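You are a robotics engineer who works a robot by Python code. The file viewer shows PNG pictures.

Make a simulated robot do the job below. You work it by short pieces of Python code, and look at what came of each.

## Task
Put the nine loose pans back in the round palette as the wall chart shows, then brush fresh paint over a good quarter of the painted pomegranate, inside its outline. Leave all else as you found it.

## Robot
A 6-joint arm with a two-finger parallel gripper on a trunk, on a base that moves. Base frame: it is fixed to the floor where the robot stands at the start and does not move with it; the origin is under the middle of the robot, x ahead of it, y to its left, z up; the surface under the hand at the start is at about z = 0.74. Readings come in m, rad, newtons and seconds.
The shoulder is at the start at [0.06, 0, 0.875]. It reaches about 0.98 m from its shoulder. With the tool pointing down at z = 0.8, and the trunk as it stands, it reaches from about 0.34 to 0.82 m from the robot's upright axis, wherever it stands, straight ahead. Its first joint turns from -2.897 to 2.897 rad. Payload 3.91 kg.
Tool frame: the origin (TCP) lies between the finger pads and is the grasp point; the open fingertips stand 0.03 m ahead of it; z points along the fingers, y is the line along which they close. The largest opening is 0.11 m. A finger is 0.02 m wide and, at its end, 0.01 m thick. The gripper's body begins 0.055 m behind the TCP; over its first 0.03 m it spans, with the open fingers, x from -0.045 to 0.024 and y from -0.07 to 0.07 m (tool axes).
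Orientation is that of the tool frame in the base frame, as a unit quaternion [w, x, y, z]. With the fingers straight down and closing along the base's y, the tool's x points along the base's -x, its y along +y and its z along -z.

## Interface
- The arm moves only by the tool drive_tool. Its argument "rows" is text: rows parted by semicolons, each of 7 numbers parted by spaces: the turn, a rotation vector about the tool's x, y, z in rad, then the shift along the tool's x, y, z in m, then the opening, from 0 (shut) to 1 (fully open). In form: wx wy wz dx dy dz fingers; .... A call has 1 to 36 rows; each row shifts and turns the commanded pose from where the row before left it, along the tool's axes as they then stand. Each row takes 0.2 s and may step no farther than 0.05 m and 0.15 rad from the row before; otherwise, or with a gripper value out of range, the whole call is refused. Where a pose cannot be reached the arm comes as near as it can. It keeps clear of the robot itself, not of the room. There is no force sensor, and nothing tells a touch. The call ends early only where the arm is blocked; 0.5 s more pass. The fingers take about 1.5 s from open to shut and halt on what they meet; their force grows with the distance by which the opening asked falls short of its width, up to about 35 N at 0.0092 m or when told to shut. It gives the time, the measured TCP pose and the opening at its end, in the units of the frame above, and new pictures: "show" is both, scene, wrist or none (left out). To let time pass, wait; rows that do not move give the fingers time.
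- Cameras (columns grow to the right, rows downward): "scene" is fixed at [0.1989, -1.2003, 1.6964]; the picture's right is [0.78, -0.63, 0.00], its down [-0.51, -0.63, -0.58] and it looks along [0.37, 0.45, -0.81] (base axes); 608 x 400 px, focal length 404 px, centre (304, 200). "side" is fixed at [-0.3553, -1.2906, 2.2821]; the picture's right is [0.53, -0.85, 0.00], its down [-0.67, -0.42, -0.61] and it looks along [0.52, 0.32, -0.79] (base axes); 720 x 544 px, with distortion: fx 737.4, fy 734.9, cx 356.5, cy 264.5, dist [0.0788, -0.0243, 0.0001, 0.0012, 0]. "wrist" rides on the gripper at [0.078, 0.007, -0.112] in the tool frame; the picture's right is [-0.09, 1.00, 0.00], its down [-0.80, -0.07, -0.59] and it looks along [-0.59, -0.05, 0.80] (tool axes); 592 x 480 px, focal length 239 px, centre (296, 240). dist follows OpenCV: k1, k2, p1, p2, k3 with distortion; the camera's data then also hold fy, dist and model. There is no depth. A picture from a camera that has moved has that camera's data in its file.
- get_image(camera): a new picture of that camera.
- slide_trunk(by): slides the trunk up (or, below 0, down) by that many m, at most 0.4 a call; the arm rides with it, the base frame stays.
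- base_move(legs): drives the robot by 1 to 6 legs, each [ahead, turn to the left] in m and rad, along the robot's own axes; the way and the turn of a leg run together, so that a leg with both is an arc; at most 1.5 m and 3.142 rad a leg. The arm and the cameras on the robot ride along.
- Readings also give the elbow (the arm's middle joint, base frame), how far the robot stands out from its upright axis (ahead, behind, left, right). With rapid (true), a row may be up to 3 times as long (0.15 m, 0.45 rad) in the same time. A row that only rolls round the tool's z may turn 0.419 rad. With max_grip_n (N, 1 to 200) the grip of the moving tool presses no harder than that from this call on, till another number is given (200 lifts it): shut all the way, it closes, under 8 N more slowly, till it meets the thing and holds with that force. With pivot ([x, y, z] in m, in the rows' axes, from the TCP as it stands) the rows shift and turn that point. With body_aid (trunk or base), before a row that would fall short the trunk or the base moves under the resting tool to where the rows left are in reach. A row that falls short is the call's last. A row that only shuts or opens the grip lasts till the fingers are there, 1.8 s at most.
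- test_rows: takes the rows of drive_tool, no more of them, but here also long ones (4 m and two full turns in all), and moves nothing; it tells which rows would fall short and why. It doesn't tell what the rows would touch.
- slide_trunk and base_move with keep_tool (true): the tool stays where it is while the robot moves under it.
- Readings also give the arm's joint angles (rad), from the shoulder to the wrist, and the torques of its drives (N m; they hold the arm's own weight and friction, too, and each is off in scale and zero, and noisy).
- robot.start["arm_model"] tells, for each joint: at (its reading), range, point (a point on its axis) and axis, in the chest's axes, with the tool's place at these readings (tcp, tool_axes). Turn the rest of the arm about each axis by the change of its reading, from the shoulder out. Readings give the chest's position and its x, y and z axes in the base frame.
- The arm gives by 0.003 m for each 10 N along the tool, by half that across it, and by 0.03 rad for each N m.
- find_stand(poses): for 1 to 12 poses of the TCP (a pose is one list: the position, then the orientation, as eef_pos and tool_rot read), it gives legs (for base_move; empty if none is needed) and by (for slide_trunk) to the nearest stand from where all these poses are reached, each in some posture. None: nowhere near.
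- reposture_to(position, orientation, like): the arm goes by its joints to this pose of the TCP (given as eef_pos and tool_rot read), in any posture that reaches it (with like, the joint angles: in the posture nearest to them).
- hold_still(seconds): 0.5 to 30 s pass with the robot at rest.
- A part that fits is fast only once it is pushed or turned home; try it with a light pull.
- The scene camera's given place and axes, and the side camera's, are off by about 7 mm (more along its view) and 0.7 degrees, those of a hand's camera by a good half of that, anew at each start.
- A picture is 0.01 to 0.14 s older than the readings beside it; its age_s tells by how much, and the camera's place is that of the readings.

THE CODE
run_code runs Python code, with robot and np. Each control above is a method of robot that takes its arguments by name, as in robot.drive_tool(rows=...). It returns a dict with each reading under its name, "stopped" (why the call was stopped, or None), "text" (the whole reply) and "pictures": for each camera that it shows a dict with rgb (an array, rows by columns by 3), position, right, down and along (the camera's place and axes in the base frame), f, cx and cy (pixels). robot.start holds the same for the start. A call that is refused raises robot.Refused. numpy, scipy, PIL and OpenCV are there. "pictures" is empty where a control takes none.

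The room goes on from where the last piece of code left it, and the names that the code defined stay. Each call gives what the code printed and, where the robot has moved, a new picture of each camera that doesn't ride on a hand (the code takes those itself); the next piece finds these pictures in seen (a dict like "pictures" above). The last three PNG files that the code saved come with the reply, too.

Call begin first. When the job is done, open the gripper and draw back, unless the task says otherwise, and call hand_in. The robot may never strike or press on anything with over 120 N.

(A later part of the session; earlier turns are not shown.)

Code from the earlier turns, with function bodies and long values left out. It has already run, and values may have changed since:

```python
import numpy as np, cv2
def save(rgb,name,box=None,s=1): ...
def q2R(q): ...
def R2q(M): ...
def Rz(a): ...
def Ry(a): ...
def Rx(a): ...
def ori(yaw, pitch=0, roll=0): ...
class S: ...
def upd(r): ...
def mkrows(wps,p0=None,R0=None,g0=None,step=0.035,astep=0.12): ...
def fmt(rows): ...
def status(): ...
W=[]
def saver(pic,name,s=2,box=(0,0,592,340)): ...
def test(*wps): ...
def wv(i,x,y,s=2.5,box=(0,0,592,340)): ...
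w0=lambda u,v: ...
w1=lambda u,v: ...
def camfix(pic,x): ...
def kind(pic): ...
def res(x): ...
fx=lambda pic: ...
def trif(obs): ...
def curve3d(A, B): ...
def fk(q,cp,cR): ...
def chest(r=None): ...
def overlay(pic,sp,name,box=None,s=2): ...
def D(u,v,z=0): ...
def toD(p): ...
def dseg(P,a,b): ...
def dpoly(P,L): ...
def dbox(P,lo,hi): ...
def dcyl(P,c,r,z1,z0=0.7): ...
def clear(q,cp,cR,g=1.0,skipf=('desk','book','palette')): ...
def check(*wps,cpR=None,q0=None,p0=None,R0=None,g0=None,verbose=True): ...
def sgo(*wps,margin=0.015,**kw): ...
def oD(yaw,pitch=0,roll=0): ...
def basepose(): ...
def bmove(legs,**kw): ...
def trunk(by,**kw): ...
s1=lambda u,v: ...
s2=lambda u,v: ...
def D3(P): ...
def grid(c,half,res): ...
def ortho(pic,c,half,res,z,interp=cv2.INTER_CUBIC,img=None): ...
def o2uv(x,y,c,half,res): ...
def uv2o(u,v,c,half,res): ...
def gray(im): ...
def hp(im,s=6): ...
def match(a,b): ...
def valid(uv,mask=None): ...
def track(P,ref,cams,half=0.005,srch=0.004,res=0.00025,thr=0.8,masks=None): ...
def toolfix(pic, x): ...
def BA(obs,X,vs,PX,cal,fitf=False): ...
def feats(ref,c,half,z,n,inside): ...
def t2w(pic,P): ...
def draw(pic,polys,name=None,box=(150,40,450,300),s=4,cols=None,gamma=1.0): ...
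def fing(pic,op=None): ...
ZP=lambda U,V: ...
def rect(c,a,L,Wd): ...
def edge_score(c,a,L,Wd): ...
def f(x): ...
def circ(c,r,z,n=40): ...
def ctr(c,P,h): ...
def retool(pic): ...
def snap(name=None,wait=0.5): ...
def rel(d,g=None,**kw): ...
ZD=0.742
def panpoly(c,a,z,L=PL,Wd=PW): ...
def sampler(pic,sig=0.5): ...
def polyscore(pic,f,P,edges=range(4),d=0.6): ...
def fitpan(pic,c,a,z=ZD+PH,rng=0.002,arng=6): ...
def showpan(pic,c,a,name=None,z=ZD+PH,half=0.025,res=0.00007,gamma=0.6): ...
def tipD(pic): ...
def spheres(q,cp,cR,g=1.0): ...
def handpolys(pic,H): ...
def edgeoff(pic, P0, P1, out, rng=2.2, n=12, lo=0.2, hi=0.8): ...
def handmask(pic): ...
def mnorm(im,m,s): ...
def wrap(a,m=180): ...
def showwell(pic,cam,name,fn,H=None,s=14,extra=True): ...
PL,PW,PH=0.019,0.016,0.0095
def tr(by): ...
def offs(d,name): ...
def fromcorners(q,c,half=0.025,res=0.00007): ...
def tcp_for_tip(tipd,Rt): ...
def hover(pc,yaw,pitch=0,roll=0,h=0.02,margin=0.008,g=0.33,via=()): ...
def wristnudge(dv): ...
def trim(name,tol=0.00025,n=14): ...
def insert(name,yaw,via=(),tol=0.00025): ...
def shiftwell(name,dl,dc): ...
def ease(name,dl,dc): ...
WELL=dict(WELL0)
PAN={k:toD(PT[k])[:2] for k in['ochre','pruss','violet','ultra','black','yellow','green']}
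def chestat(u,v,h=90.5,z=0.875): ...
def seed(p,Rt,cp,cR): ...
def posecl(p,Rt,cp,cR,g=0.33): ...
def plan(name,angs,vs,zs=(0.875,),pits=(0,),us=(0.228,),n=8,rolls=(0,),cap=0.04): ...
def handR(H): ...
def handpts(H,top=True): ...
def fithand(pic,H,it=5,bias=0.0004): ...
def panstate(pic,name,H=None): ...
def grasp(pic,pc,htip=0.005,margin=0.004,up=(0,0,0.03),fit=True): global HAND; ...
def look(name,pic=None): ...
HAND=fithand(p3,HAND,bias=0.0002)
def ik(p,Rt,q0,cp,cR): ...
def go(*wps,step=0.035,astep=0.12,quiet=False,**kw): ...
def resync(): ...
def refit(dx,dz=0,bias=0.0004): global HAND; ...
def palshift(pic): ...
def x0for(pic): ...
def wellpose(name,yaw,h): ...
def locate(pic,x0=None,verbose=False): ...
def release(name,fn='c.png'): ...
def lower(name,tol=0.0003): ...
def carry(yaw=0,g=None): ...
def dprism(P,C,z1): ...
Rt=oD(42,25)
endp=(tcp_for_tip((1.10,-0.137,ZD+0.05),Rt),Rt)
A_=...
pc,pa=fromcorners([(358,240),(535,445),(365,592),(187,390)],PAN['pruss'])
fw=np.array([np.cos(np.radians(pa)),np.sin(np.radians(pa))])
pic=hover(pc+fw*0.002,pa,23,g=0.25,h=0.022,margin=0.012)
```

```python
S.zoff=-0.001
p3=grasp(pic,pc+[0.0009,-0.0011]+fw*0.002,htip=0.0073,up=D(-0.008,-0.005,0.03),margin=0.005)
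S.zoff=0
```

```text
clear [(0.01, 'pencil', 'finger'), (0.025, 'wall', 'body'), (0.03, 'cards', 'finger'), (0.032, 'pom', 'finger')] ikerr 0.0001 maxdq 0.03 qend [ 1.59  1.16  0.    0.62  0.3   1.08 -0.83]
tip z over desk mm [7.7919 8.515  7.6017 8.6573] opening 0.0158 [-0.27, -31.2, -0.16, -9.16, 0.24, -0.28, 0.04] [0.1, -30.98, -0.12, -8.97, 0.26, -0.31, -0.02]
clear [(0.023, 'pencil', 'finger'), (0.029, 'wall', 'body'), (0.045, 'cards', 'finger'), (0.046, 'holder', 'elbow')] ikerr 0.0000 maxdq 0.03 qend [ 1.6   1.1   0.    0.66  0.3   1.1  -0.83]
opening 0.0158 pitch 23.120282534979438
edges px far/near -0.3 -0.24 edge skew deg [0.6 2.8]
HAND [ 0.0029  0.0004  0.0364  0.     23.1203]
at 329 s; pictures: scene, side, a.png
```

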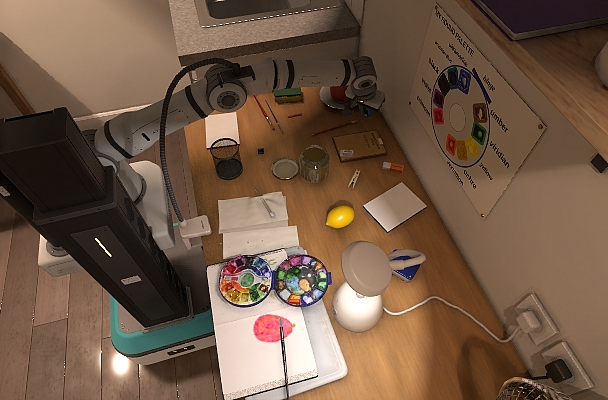

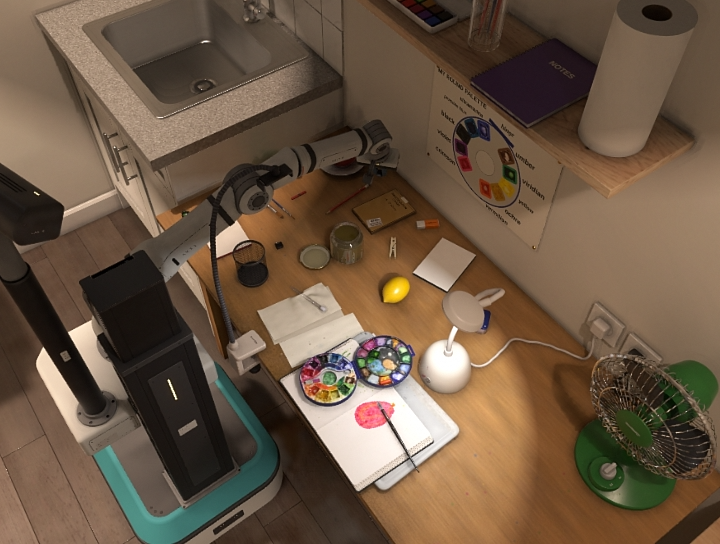

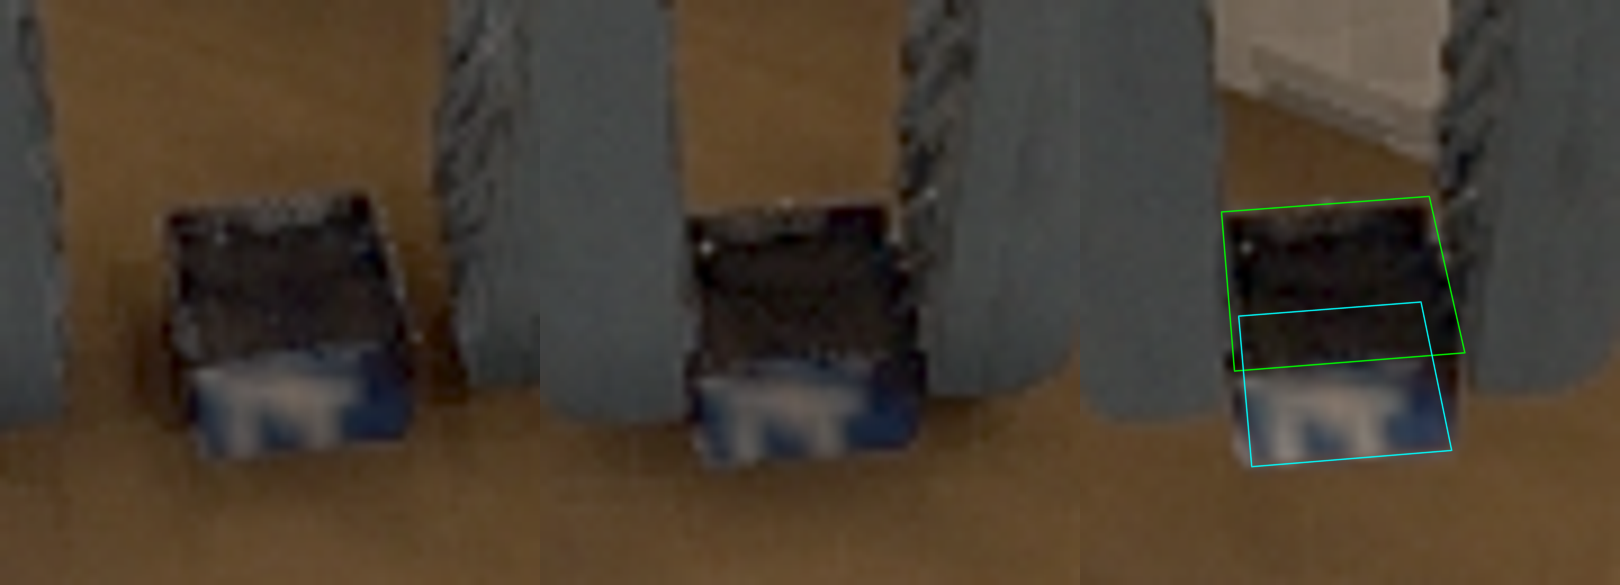

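```python
sgo((D(1.075,-0.115,0.89),oD(15,22)),(D(1.03,-0.05,0.93),oD(0,20)),(D(0.80,-0.04,0.97),oD(0,10)),(D(0.70,-0.02,0.93),oD(0,0)),margin=0.02)
pic=snap();ileft=len(W)-1
save(np.hstack([(255*(ortho(fx(pic),PAN[k],0.025,0.0001,ZD+PH)[0]/255.)**0.6) for k in('black','yellow','green')]),'a.png');saver(pic,'b.png',2.5)
sgo((D(0.72,-0.05,1.05),oD(0,10)),(D(0.72,-0.07,1.26),oD(0,20)),carry())
u,v,h=basepose();r=bmove([(-0.86-v,0)])
```

```text
clear [(0.036, 'holder', 'upper'), (0.04, 'wall', 'body'), (0.042, 'brack', 'wrist'), (0.045, 'pencil', 'finger')] ikerr 0.0000 maxdq 0.11 qend [ 1.2   0.15  0.    1.89 -0.    1.1   0.38]
t 332.9 pos [ 0.6414 -0.2813  0.9298] err mm [ 0.526  0.986 -0.2  ] rot err [ 0.002  -0.0004 -0.0001] open 0.0158 q [1.203, 0.141, 0.0, 1.895, 0.0, 1.101, 0.379] stop None
clear [(0.124, 'holder', 'finger'), (0.133, 'goose', 'finger'), (0.138, 'counter', 'body'), (0.145, 'desk', 'shoulder')] ikerr 0.0000 maxdq 0.07 qend [ 1.58  0.03  0.    1.05 -0.    1.71  0.  ]
t 336.8 pos [ 0.5996 -0.4403  1.2882] err mm [ 1.755   0.8447 -1.8   ] rot err [0.0025 0.0025 0.0046] open 0.0158 q [1.581, 0.037, 0.0, 1.052, 0.002, 1.705, -0.002] stop None
base [ 0.2965 -0.8514 90.6886] [-0.045, -0.9003, 1.195] stop None tcpD [ 0.7291 -0.7907  1.2875]
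at 341 s; pictures: scene, side, a.png, b.png
```

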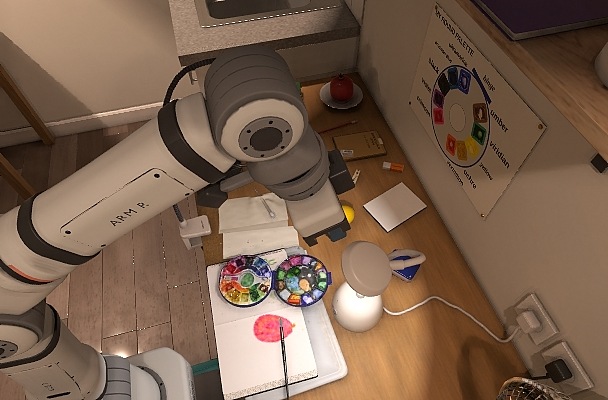

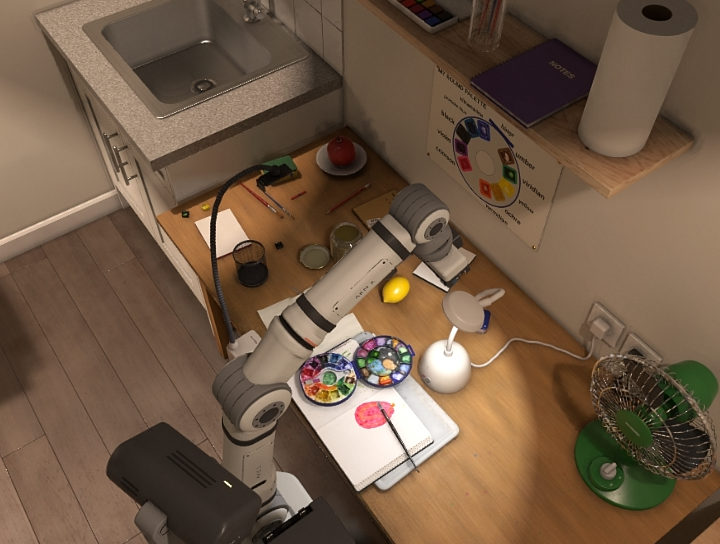

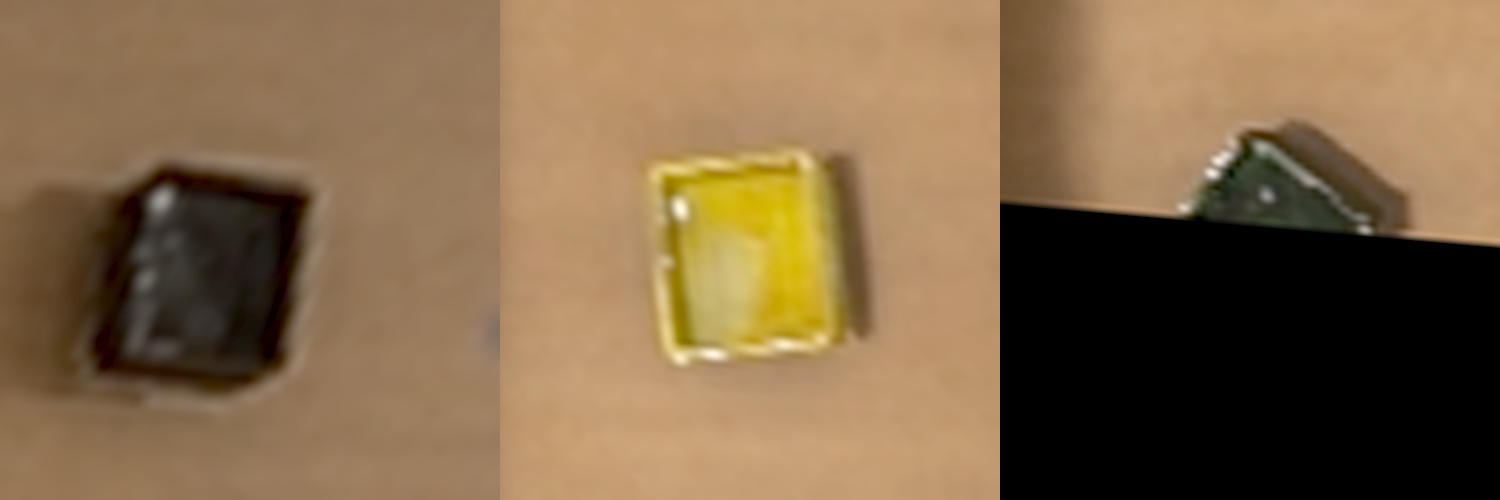

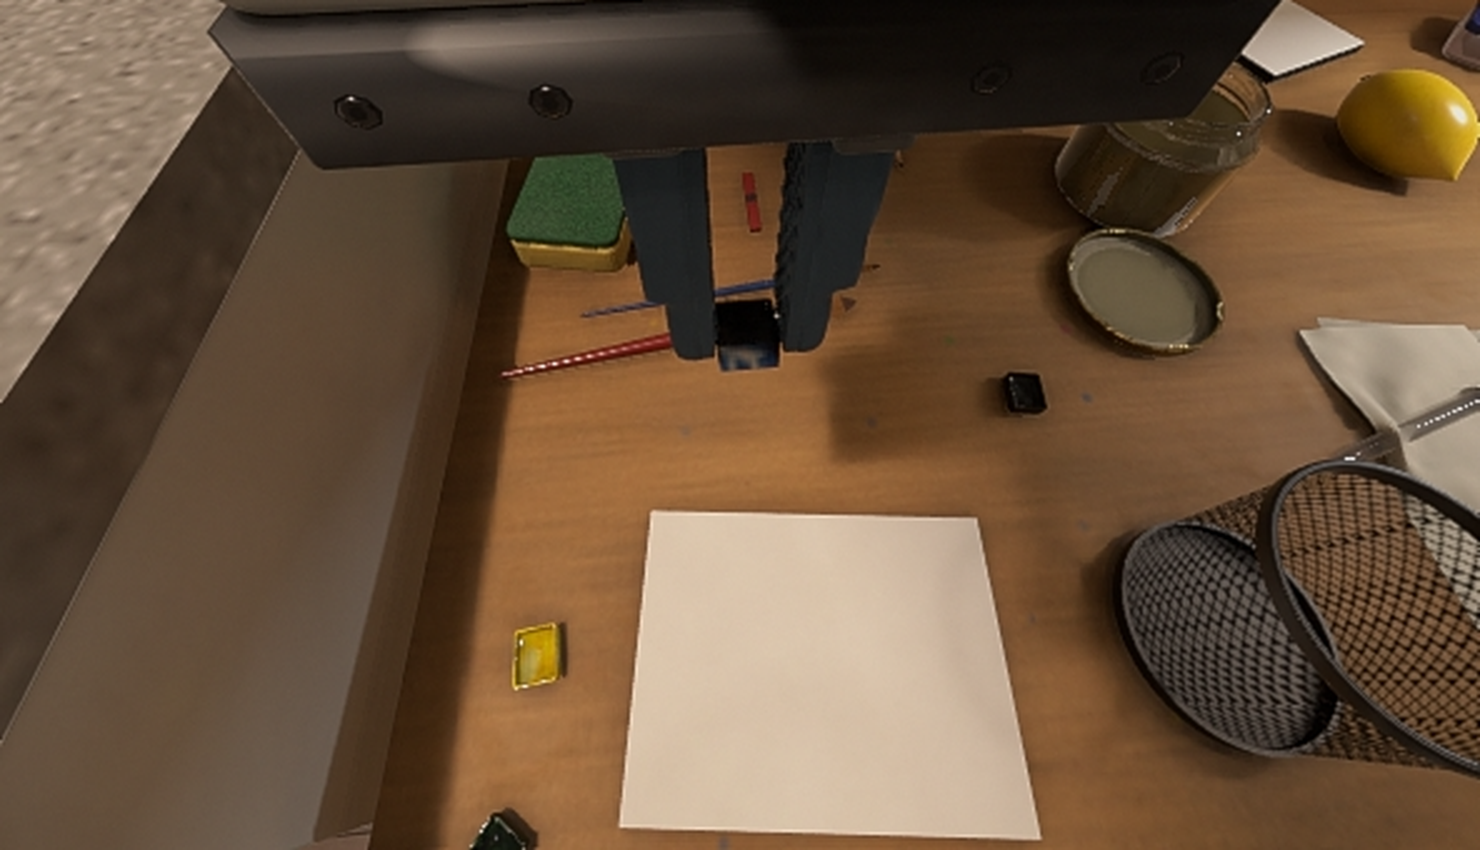

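```python
def alongray(dz_world,cam):
    # move the held-pan model along the camera ray so that it sinks by dz_world
    global HAND
    ct=cam['tR'].T@(cam['position']-cam['tp']);rt=HAND[:3]-ct;rw=cam['tR']@rt;HAND=HAND.copy();HAND[:3]+=rt*(dz_world/-rw[2])
def lower(name,tol=0.0003,depth=0.0015):
    pic,d,hz,ya,cam=trim(name,tol,8);t0=np.array(S.last['joint torques']);ims=[showwell(pic,cam,name,None,s=9)];S.dz=0;ok=False
    if np.abs(offs(d,name)).max()>0.0012: save(ims[0],'b.png');print('not centred');return False
    by=-min(hz+depth,S.tipz-0.0012);want=hz+by;tr(by);S.dz+=by;pic=snap();d,hz,ya,cam=panstate(pic,name);dt=np.array(S.last['joint torques'])-t0;print('   dtorque',dt[[1,3]],'wanted',want)
    if not(hz<-0.0006 and dt[1]+dt[3]<1.0):
        print('   resting on the edge')
        if abs(hz)<0.002 and dt[1]+dt[3]>0.8: alongray(hz,cam);d,hz,ya,cam=panstate(pic,name)
        hc=hz;hd=toD(-S.R[:,0])[:2];hd/=np.linalg.norm(hd);lf=np.array([-hd[1],hd[0]])
        for dl,dc in[(0,0),(-.7,0),(.7,0),(0,.7),(0,-.7),(-1.2,0),(1.2,0)]:
            tg=(hd*dl+lf*dc)/1000
            for rep in range(3):
                err=tg-d
                if np.linalg.norm(err)<0.0003: break
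                go((S.p+D(*np.clip(err,-.001,.001),0),S.R),quiet=True);pic=snap();d,hz,ya,cam=panstate(pic,name);dt=np.array(S.last['joint torques'])-t0
                if hz<hc-0.0006 and dt[1]+dt[3]<1.2: break
            if hz<hc-0.0006 and dt[1]+dt[3]<1.2: ok=True;break
    else: ok=True
    ims.append(showwell(pic,cam,name,None,s=9))
    if ok:
        by=-(S.tipz-0.0017)
        if by<-0.0005: tr(by);S.dz+=by;pic=snap();d,hz,ya,cam=panstate(pic,name);dt=np.array(S.last['joint torques'])-t0;print('   dtorque',dt[[1,3]]);ims.append(showwell(pic,cam,name,None,s=9))
        ok=S.tipz<0.0025 and dt[1]+dt[3]<1.2 and hz<-0.0015
    save(np.hstack(ims),'b.png');print('in' if ok else 'NOT IN');return ok
sgo((D(0.66,-0.60,1.26),oD(10,20)),(D(0.66,-0.56,1.0),oD(30,20)),(D(0.64,-0.53,0.86),oD(42,23)))
S.hp=snap();refit(0,0,bias=0.0005)
ok=insert('pruss',WELL['pruss'][1],tol=0.0003)
```

```text
clear [(0.119, 'palette', 'body'), (0.121, 'lamphead', 'finger'), (0.134, 'book', 'shoulder'), (0.137, 'desk', 'shoulder')] ikerr 0.0000 maxdq 0.08 qend [ 0.95  0.05  0.    2.28  0.1   0.42 -0.18]
t 345.2 pos [ 0.3958 -0.7323  0.8597] err mm [ 2.672 -0.209 -0.3  ] rot err [-0.0029 -0.0038  0.0033] open 0.0158 q [0.958, 0.056, 0.0, 2.274, 0.101, 0.414, -0.195] stop None
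edges px far/near -0.41 -0.4 edge skew deg [ 0.6 -0.1]
[ 0.0025  0.0004  0.0365  0.     23.1203]
clear [(0.079, 'palette', 'body'), (0.099, 'book', 'body'), (0.12, 'desk', 'body'), (0.145, 'clamp', 'body')] ikerr 0.0001 maxdq 0.07 qend [ 1.05  0.07  0.    2.41  0.29  0.28 -0.46]
pruss long 1.81 cross 0.34 | bottom 7.76 | tip 12.37 | yaw -0.02 tilt -0.0 -0.2
pruss long 0.57 cross -0.38 | bottom 2.71 | tip 7.32 | yaw -0.02 tilt -0.0 -0.2
pruss long 0.60 cross -0.37 | bottom 2.76 | tip 7.37 | yaw -0.02 tilt -0.0 -0.2
pruss long -0.77 cross -0.03 | bottom 2.60 | tip 7.22 | yaw -0.02 tilt -0.0 -0.2
pruss long -0.74 cross -0.04 | bottom 3.47 | tip 8.08 | yaw -0.02 tilt -0.0 -0.2
pruss long -0.77 cross -0.03 | bottom 3.44 | tip 8.05 | yaw -0.03 tilt -0.0 -0.2
pruss long 0.34 cross -0.52 | bottom 4.23 | tip 8.78 | yaw -0.03 tilt 0.1 0.3
pruss long -0.18 cross 0.36 | bottom 4.11 | tip 8.65 | yaw -0.02 tilt 0.1 0.3
pruss long -0.18 cross 0.36 | bottom 4.08 | tip 8.62 | yaw -0.02 tilt 0.1 0.3
pruss long -0.13 cross 0.31 | bottom 0.10 | tip 4.62 | yaw -0.02 tilt 0.2 0.4
   dtorque [0.95 1.34] wanted -0.0014999999999999996
   resting on the edge
pruss long -0.02 cross 0.30 | bottom 0.00 | tip 4.62 | yaw -0.02 tilt 0.2 0.4
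pruss long -0.32 cross 0.02 | bottom -0.04 | tip 4.57 | yaw 0.05 tilt 0.3 0.5
pruss long -0.34 cross -0.00 | bottom -0.02 | tip 4.59 | yaw 0.00 tilt 0.2 0.4
pruss long -0.30 cross -0.21 | bottom -0.03 | tip 4.59 | yaw 0.28 tilt 0.2 0.4
pruss long -0.26 cross -0.29 | bottom -0.05 | tip 4.57 | yaw 0.28 tilt 0.2 0.4
pruss long -0.43 cross 0.06 | bottom -0.09 | tip 4.52 | yaw 0.12 tilt 0.3 0.4
pruss long -0.35 cross 0.17 | bottom -0.10 | tip 4.53 | yaw 0.20 tilt 0.2 0.4
pruss long -0.18 cross 0.04 | bottom -0.19 | tip 4.44 | yaw 0.69 tilt 0.1 0.4
pruss long -0.04 cross -0.08 | bottom -0.33 | tip 4.30 | yaw 1.09 tilt 0.1 0.4
pruss long -0.03 cross 0.18 | bottom -0.41 | tip 4.21 | yaw 0.92 tilt 0.3 0.4
pruss long 0.33 cross 0.50 | bottom -0.32 | tip 4.33 | yaw 1.01 tilt 0.1 0.3
pruss long 0.31 cross 0.55 | bottom -0.36 | tip 4.25 | yaw 0.81 tilt 0.3 0.4
pruss long 0.31 cross 0.52 | bottom -0.39 | tip 4.23 | yaw 0.81 tilt 0.2 0.4
pruss long -0.05 cross -0.57 | bottom -0.44 | tip 4.18 | yaw 1.12 tilt 0.2 0.5
pruss long -0.19 cross -0.58 | bottom -0.46 | tip 4.15 | yaw 1.02 tilt 0.2 0.5
pruss long -1.88 cross -0.15 | bottom -0.83 | tip 3.81 | yaw 0.97 tilt 0.1 0.3
pruss long -1.95 cross -0.12 | bottom -3.02 | tip 1.63 | yaw 0.97 tilt 0.1 0.3
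   dtorque [0.37 0.23]
in
at 371 s; pictures: scene, side, a.png, b.png
```

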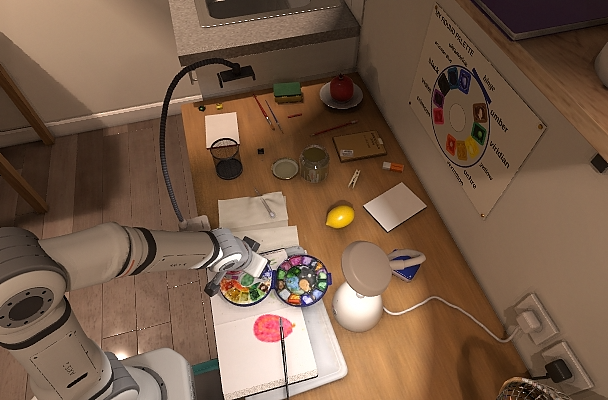

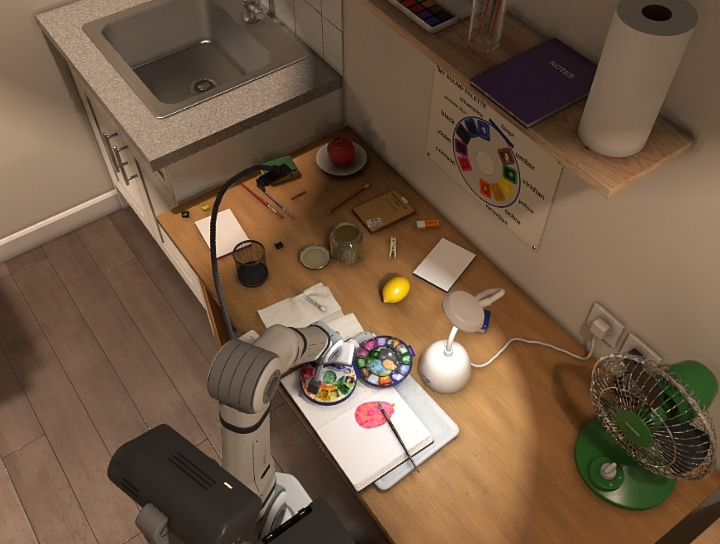

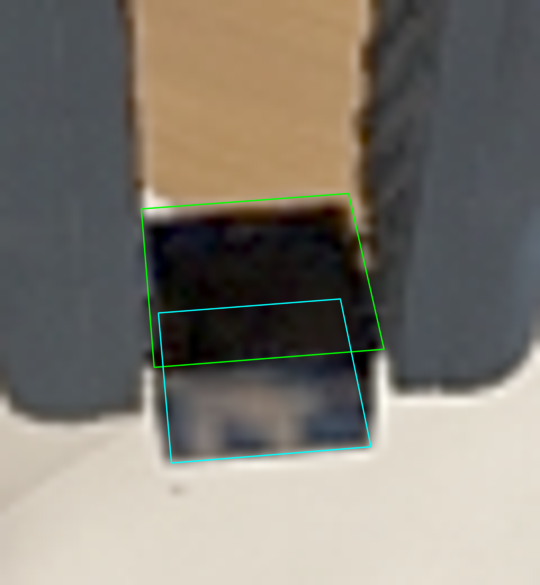

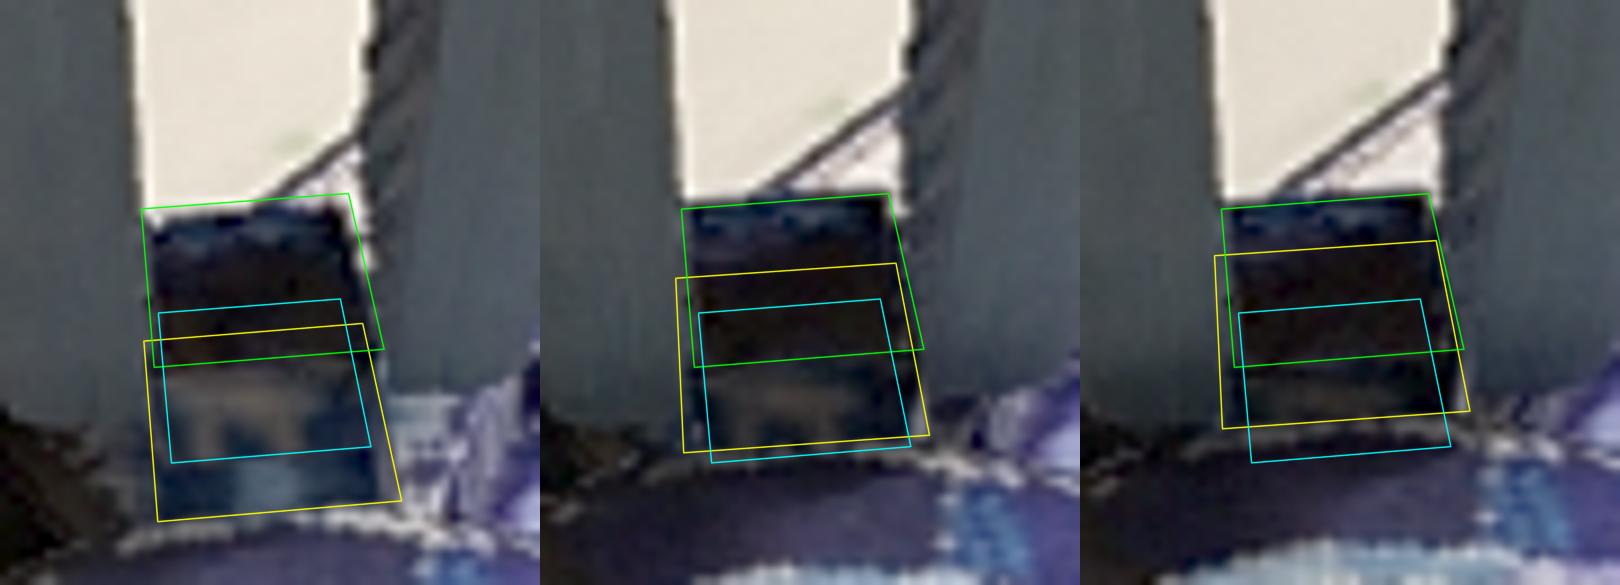

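```python
release('pruss')
saver(W[-1],'a.png',5,(190,100,400,270))
```

```text
palette shift [5.3769 0.3979 0.4954] -3.079308861069106
at 376 s; pictures: scene, side, c.png, a.png
```

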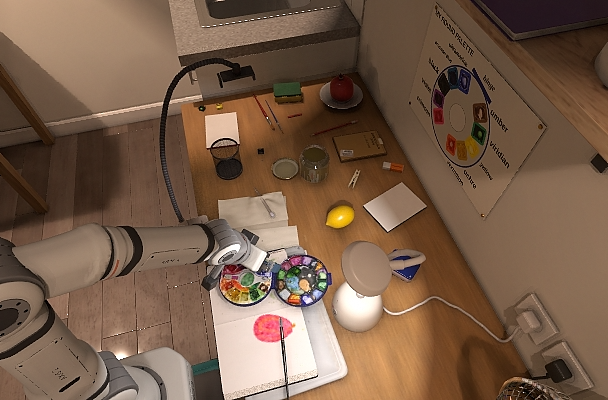

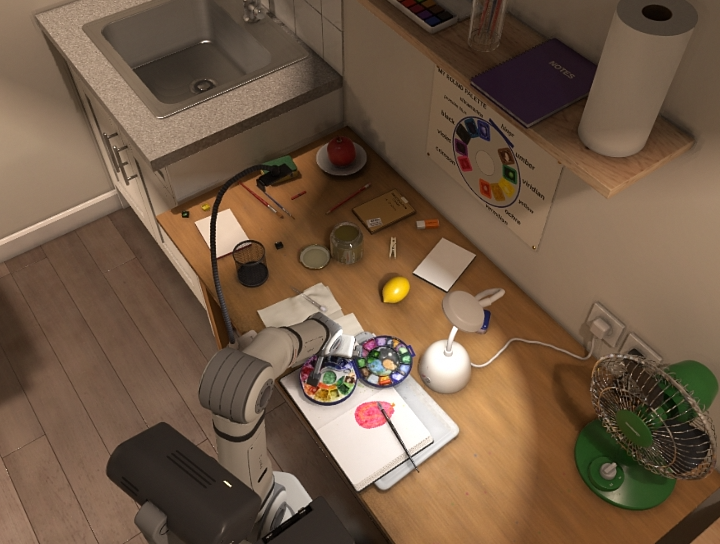

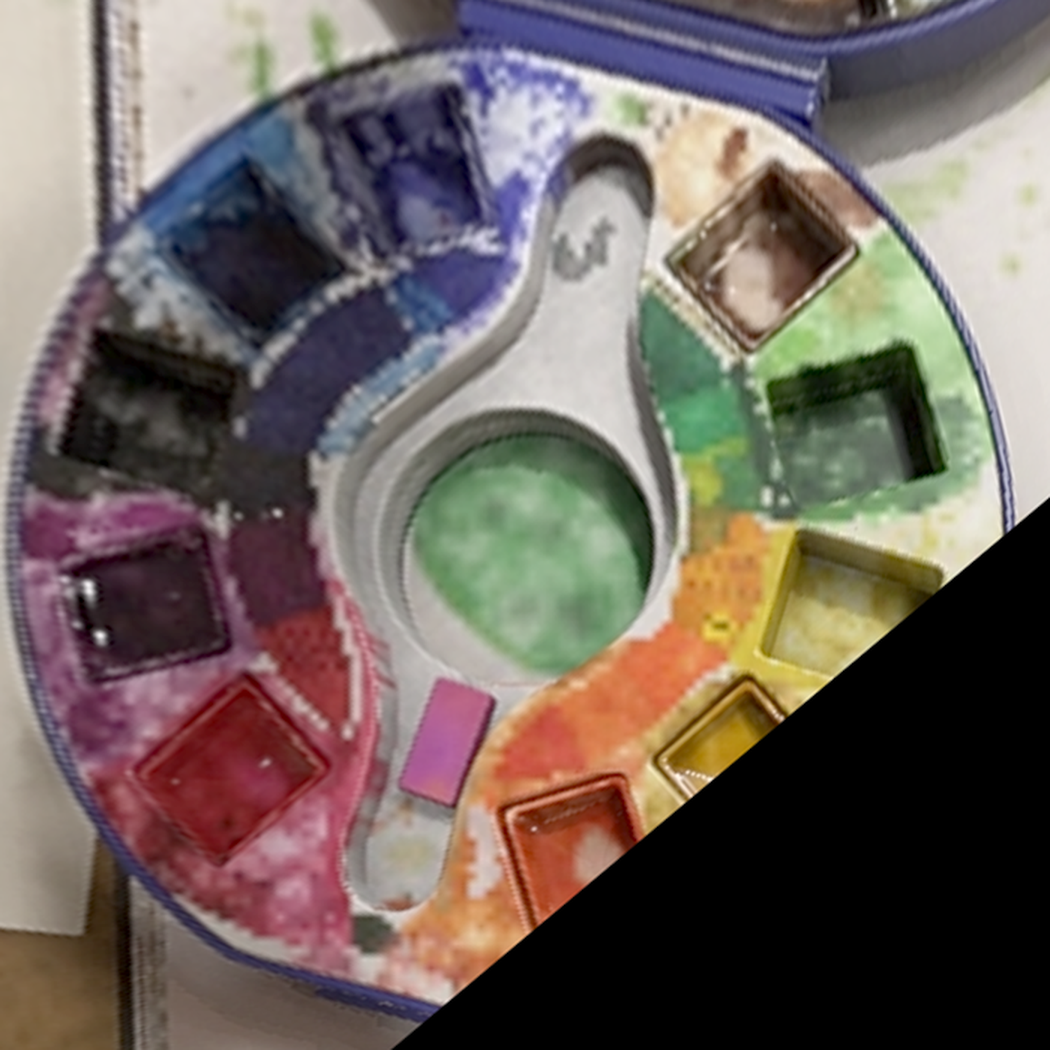

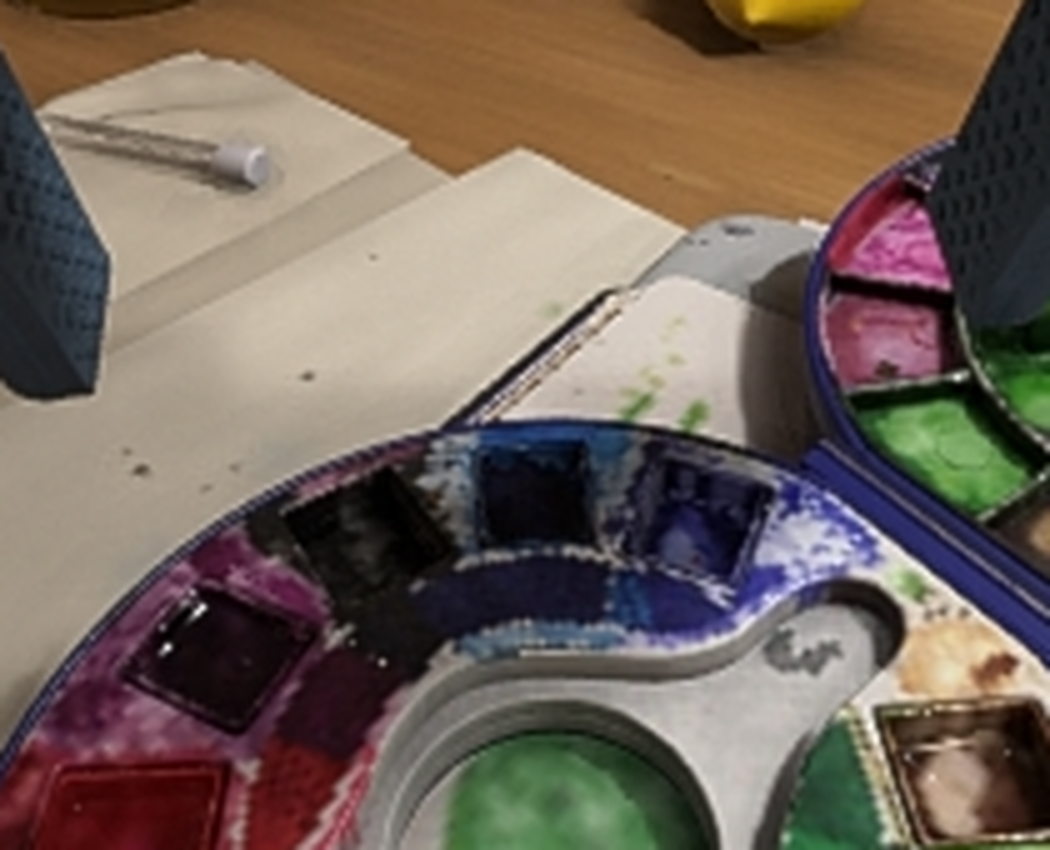

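```python
def to_left():
    p=toD(S.p)
    sgo((S.p+[0,0,0.04],S.R,0.33),(D(0.66,-0.58,0.98),oD(0,8)),(D(0.67,-0.58,1.2),oD(0,18)),(D(0.68,-0.60,1.29),oD(0,20)),quiet=True)
    sgo(carry(),quiet=True)
    u,v,h=basepose()
    if abs(h-90.5)>1.2: bmove([(0,90.5-h)])
    bmove([(-0.25-v,0)])
    sgo((D(0.72,-0.07,1.26),oD(0,20)),(D(0.73,-0.06,1.0),oD(0,8)),quiet=True)
def to_palette(vb=-0.62):
    sgo((D(0.72,-0.05,1.05),oD(0,10)),(D(0.72,-0.07,1.26),oD(0,20)),carry(),quiet=True)
    u,v,h=basepose()
    if abs(h-90.5)>1.2: bmove([(0,90.5-h)])
    bmove([(vb-v,0)])
    sgo((D(0.67,-0.59,1.26),oD(0,20)),(D(0.67,-0.57,1.0),oD(0,8)),(D(0.66,-0.52,0.86),oD(0,0)),quiet=True)
to_left()
pc,pa=fromcorners([(158,155),(322,182),(288,372),(125,345)],PAN['black'],res=0.0001)
pic=hover(pc,pa,0,g=0.3,via=[(D(0.745,-0.15,0.87),oD(pa))])
save(showpan(pic,pc,pa),'a.png');saver(pic,'b.png',2.5)
```

```text
clear [(0.118, 'palette', 'body'), (0.134, 'book', 'shoulder'), (0.137, 'desk', 'shoulder'), (0.137, 'lamphead', 'body')] ikerr 0.0001 maxdq 0.15 qend [ 1.04  0.05  0.    1.02 -0.18  1.76  0.48]
clear [(0.127, 'lamphead', 'finger'), (0.134, 'book', 'shoulder'), (0.137, 'desk', 'shoulder'), (0.167, 'lampneck', 'finger')] ikerr 0.0000 maxdq 0.06 qend [ 1.58  0.02  0.    1.07 -0.    1.71  0.  ]
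base [ 0.2918 -0.2423 90.3077] [0.1759, -0.3348, 1.191] stop None tcpD [ 0.7122 -0.1848  1.2917]
clear [(0.121, 'holder', 'finger'), (0.128, 'goose', 'finger'), (0.142, 'desk', 'shoulder'), (0.154, 'clamp', 'shoulder')] ikerr 0.0000 maxdq 0.07 qend [ 1.29  0.06  0.    1.8  -0.04  1.15  0.31]
size 0.019293068703552598 0.016571436268471115 centre [ 0.733  -0.1686] angle -9.688219408728457
clear [(0.034, 'cup', 'body'), (0.036, 'goose', 'elbow'), (0.048, 'holder', 'wrist'), (0.1, 'jar', 'motor')] ikerr 0.0000 maxdq 0.04 qend [ 1.54  0.32  0.    2.08 -0.    0.74  0.2 ]
t 391.2 pos [ 0.6131 -0.4324  0.792 ] err mm [-1.2487 -0.2062  1.    ] rot err [0.     0.     0.0025] open 0.0329 q [1.546, 0.325, 0.0, 2.075, 0.0, 0.744, 0.197] stop None
tip [ 0.7316 -0.1697  0.7626] minus pan mm [-1.3882 -1.0489]
at 392 s; pictures: scene, side, a.png, b.png
```

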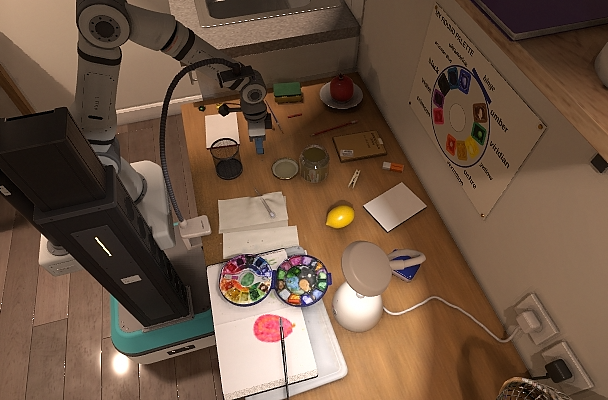

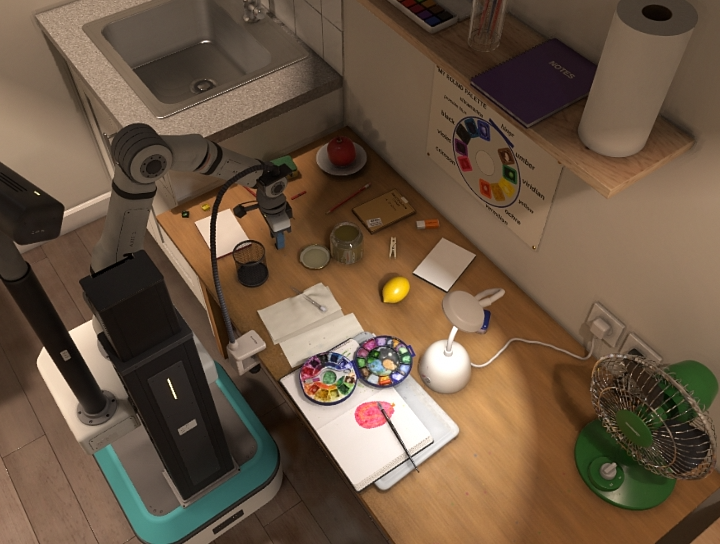

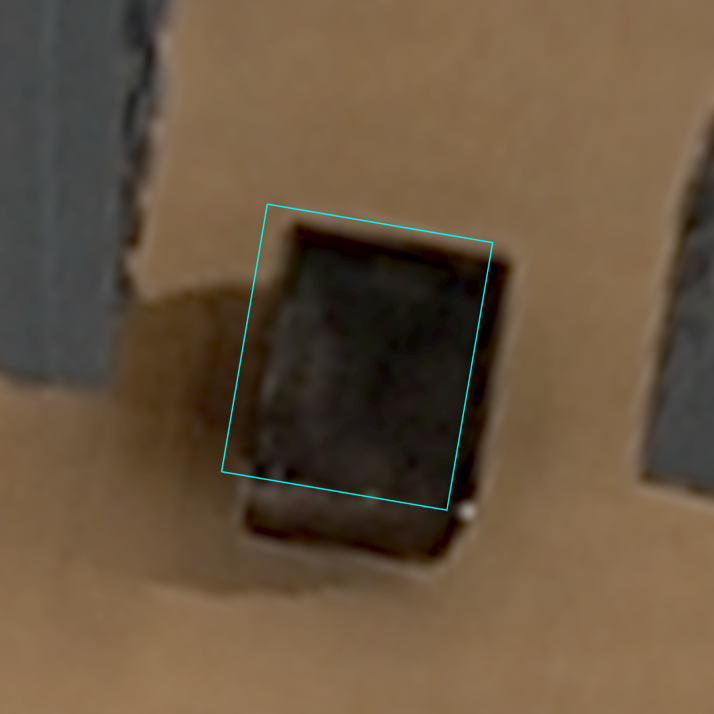

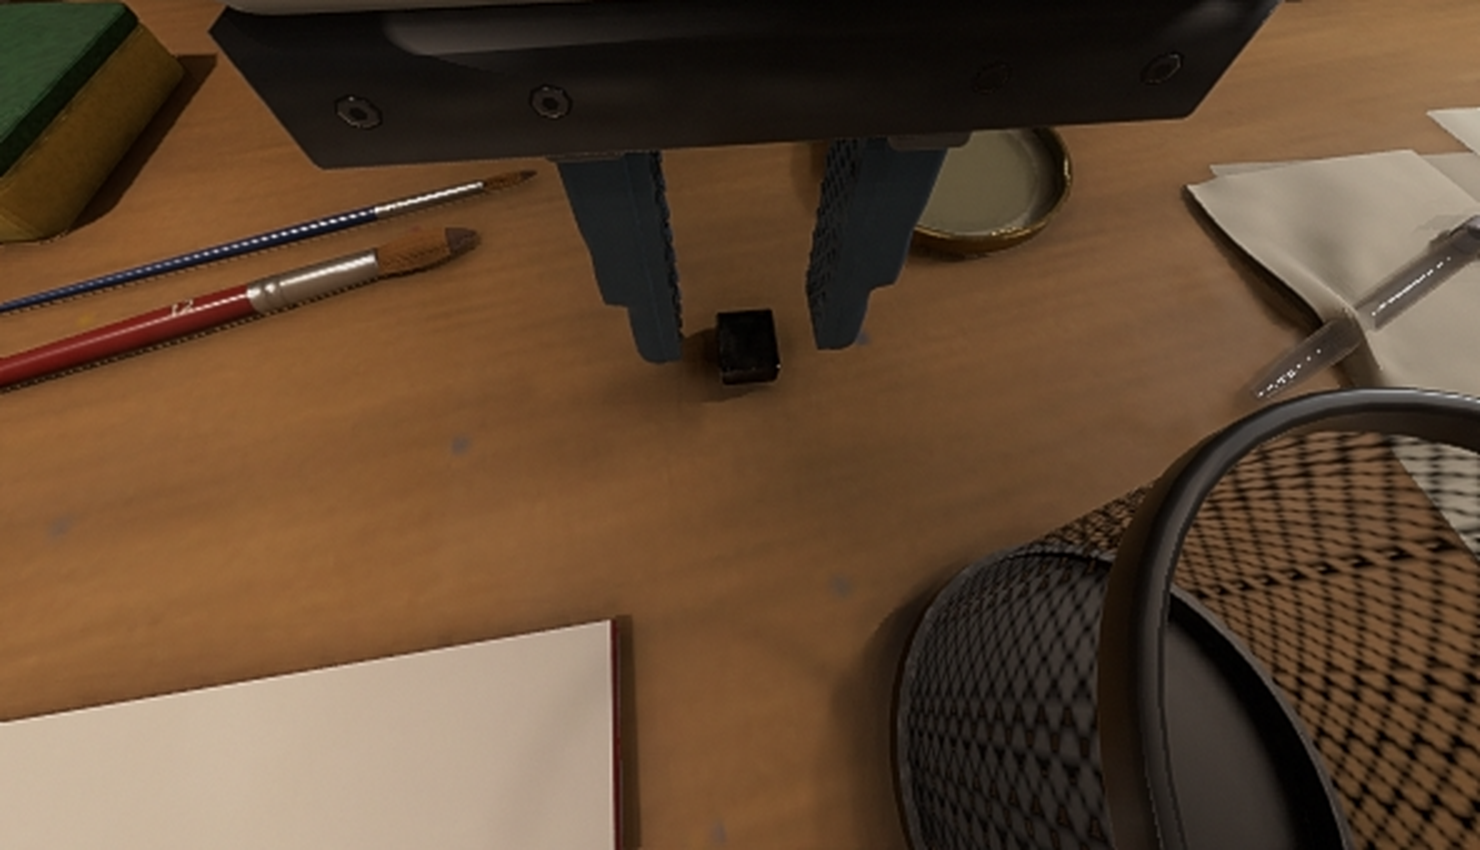

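```python
p3=grasp(pic,pc+[-0.001,-0.0017],htip=0.0052)
sgo((D(0.745,-0.15,0.87),S.R),(D(0.64,0.02,0.88),oD(0,0)),margin=0.02)
pic=snap();igreen=len(W)-1
o,_=ortho(fx(pic),PAN['green'],0.025,0.00007,ZD+PH);save(255*(o/255.)**0.6,'b.png');saver(pic,'c.png',2.5)
```

```text
clear [(0.03, 'cup', 'body'), (0.032, 'goose', 'elbow'), (0.048, 'holder', 'fore'), (0.088, 'desk', 'body')] ikerr 0.0000 maxdq 0.04 qend [ 1.55  0.35  0.    2.09 -0.    0.7   0.2 ]
tip z over desk mm [5.1799 6.3    5.4552 4.8409] opening 0.0161 [-0.22, -16.68, 0.18, -6.06, 0.01, 0.05, 0.02] [0.25, -16.02, -0.13, -6.03, -0.03, 0.06, 0.04]
clear [(0.034, 'cup', 'body'), (0.036, 'goose', 'elbow'), (0.047, 'holder', 'fore'), (0.099, 'jar', 'motor')] ikerr 0.0000 maxdq 0.04 qend [ 1.55  0.3   0.    2.06 -0.    0.78  0.2 ]
opening 0.0162 pitch 0.03823010253373735
edges px far/near 0.02 0.02 edge skew deg [1.  0.6]
HAND [-0.0017  0.0004  0.0345  0.      0.0382]
clear [(0.046, 'goose', 'fore'), (0.048, 'holder', 'wrist'), (0.055, 'cup', 'body'), (0.063, 'counter', 'body')] ikerr 0.0000 maxdq 0.05 qend [ 1.05  0.11  0.    2.09 -0.    0.95  0.53]
t 398.9 pos [ 0.6012 -0.2199  0.8792] err mm [ 0.832  2.726 -0.8  ] rot err [ 0.002  -0.0004 -0.0001] open 0.0162 q [1.047, 0.11, 0.0, 2.086, 0.002, 0.944, 0.527] stop None
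at 399 s; pictures: scene, side, a.png, b.png, c.png
```

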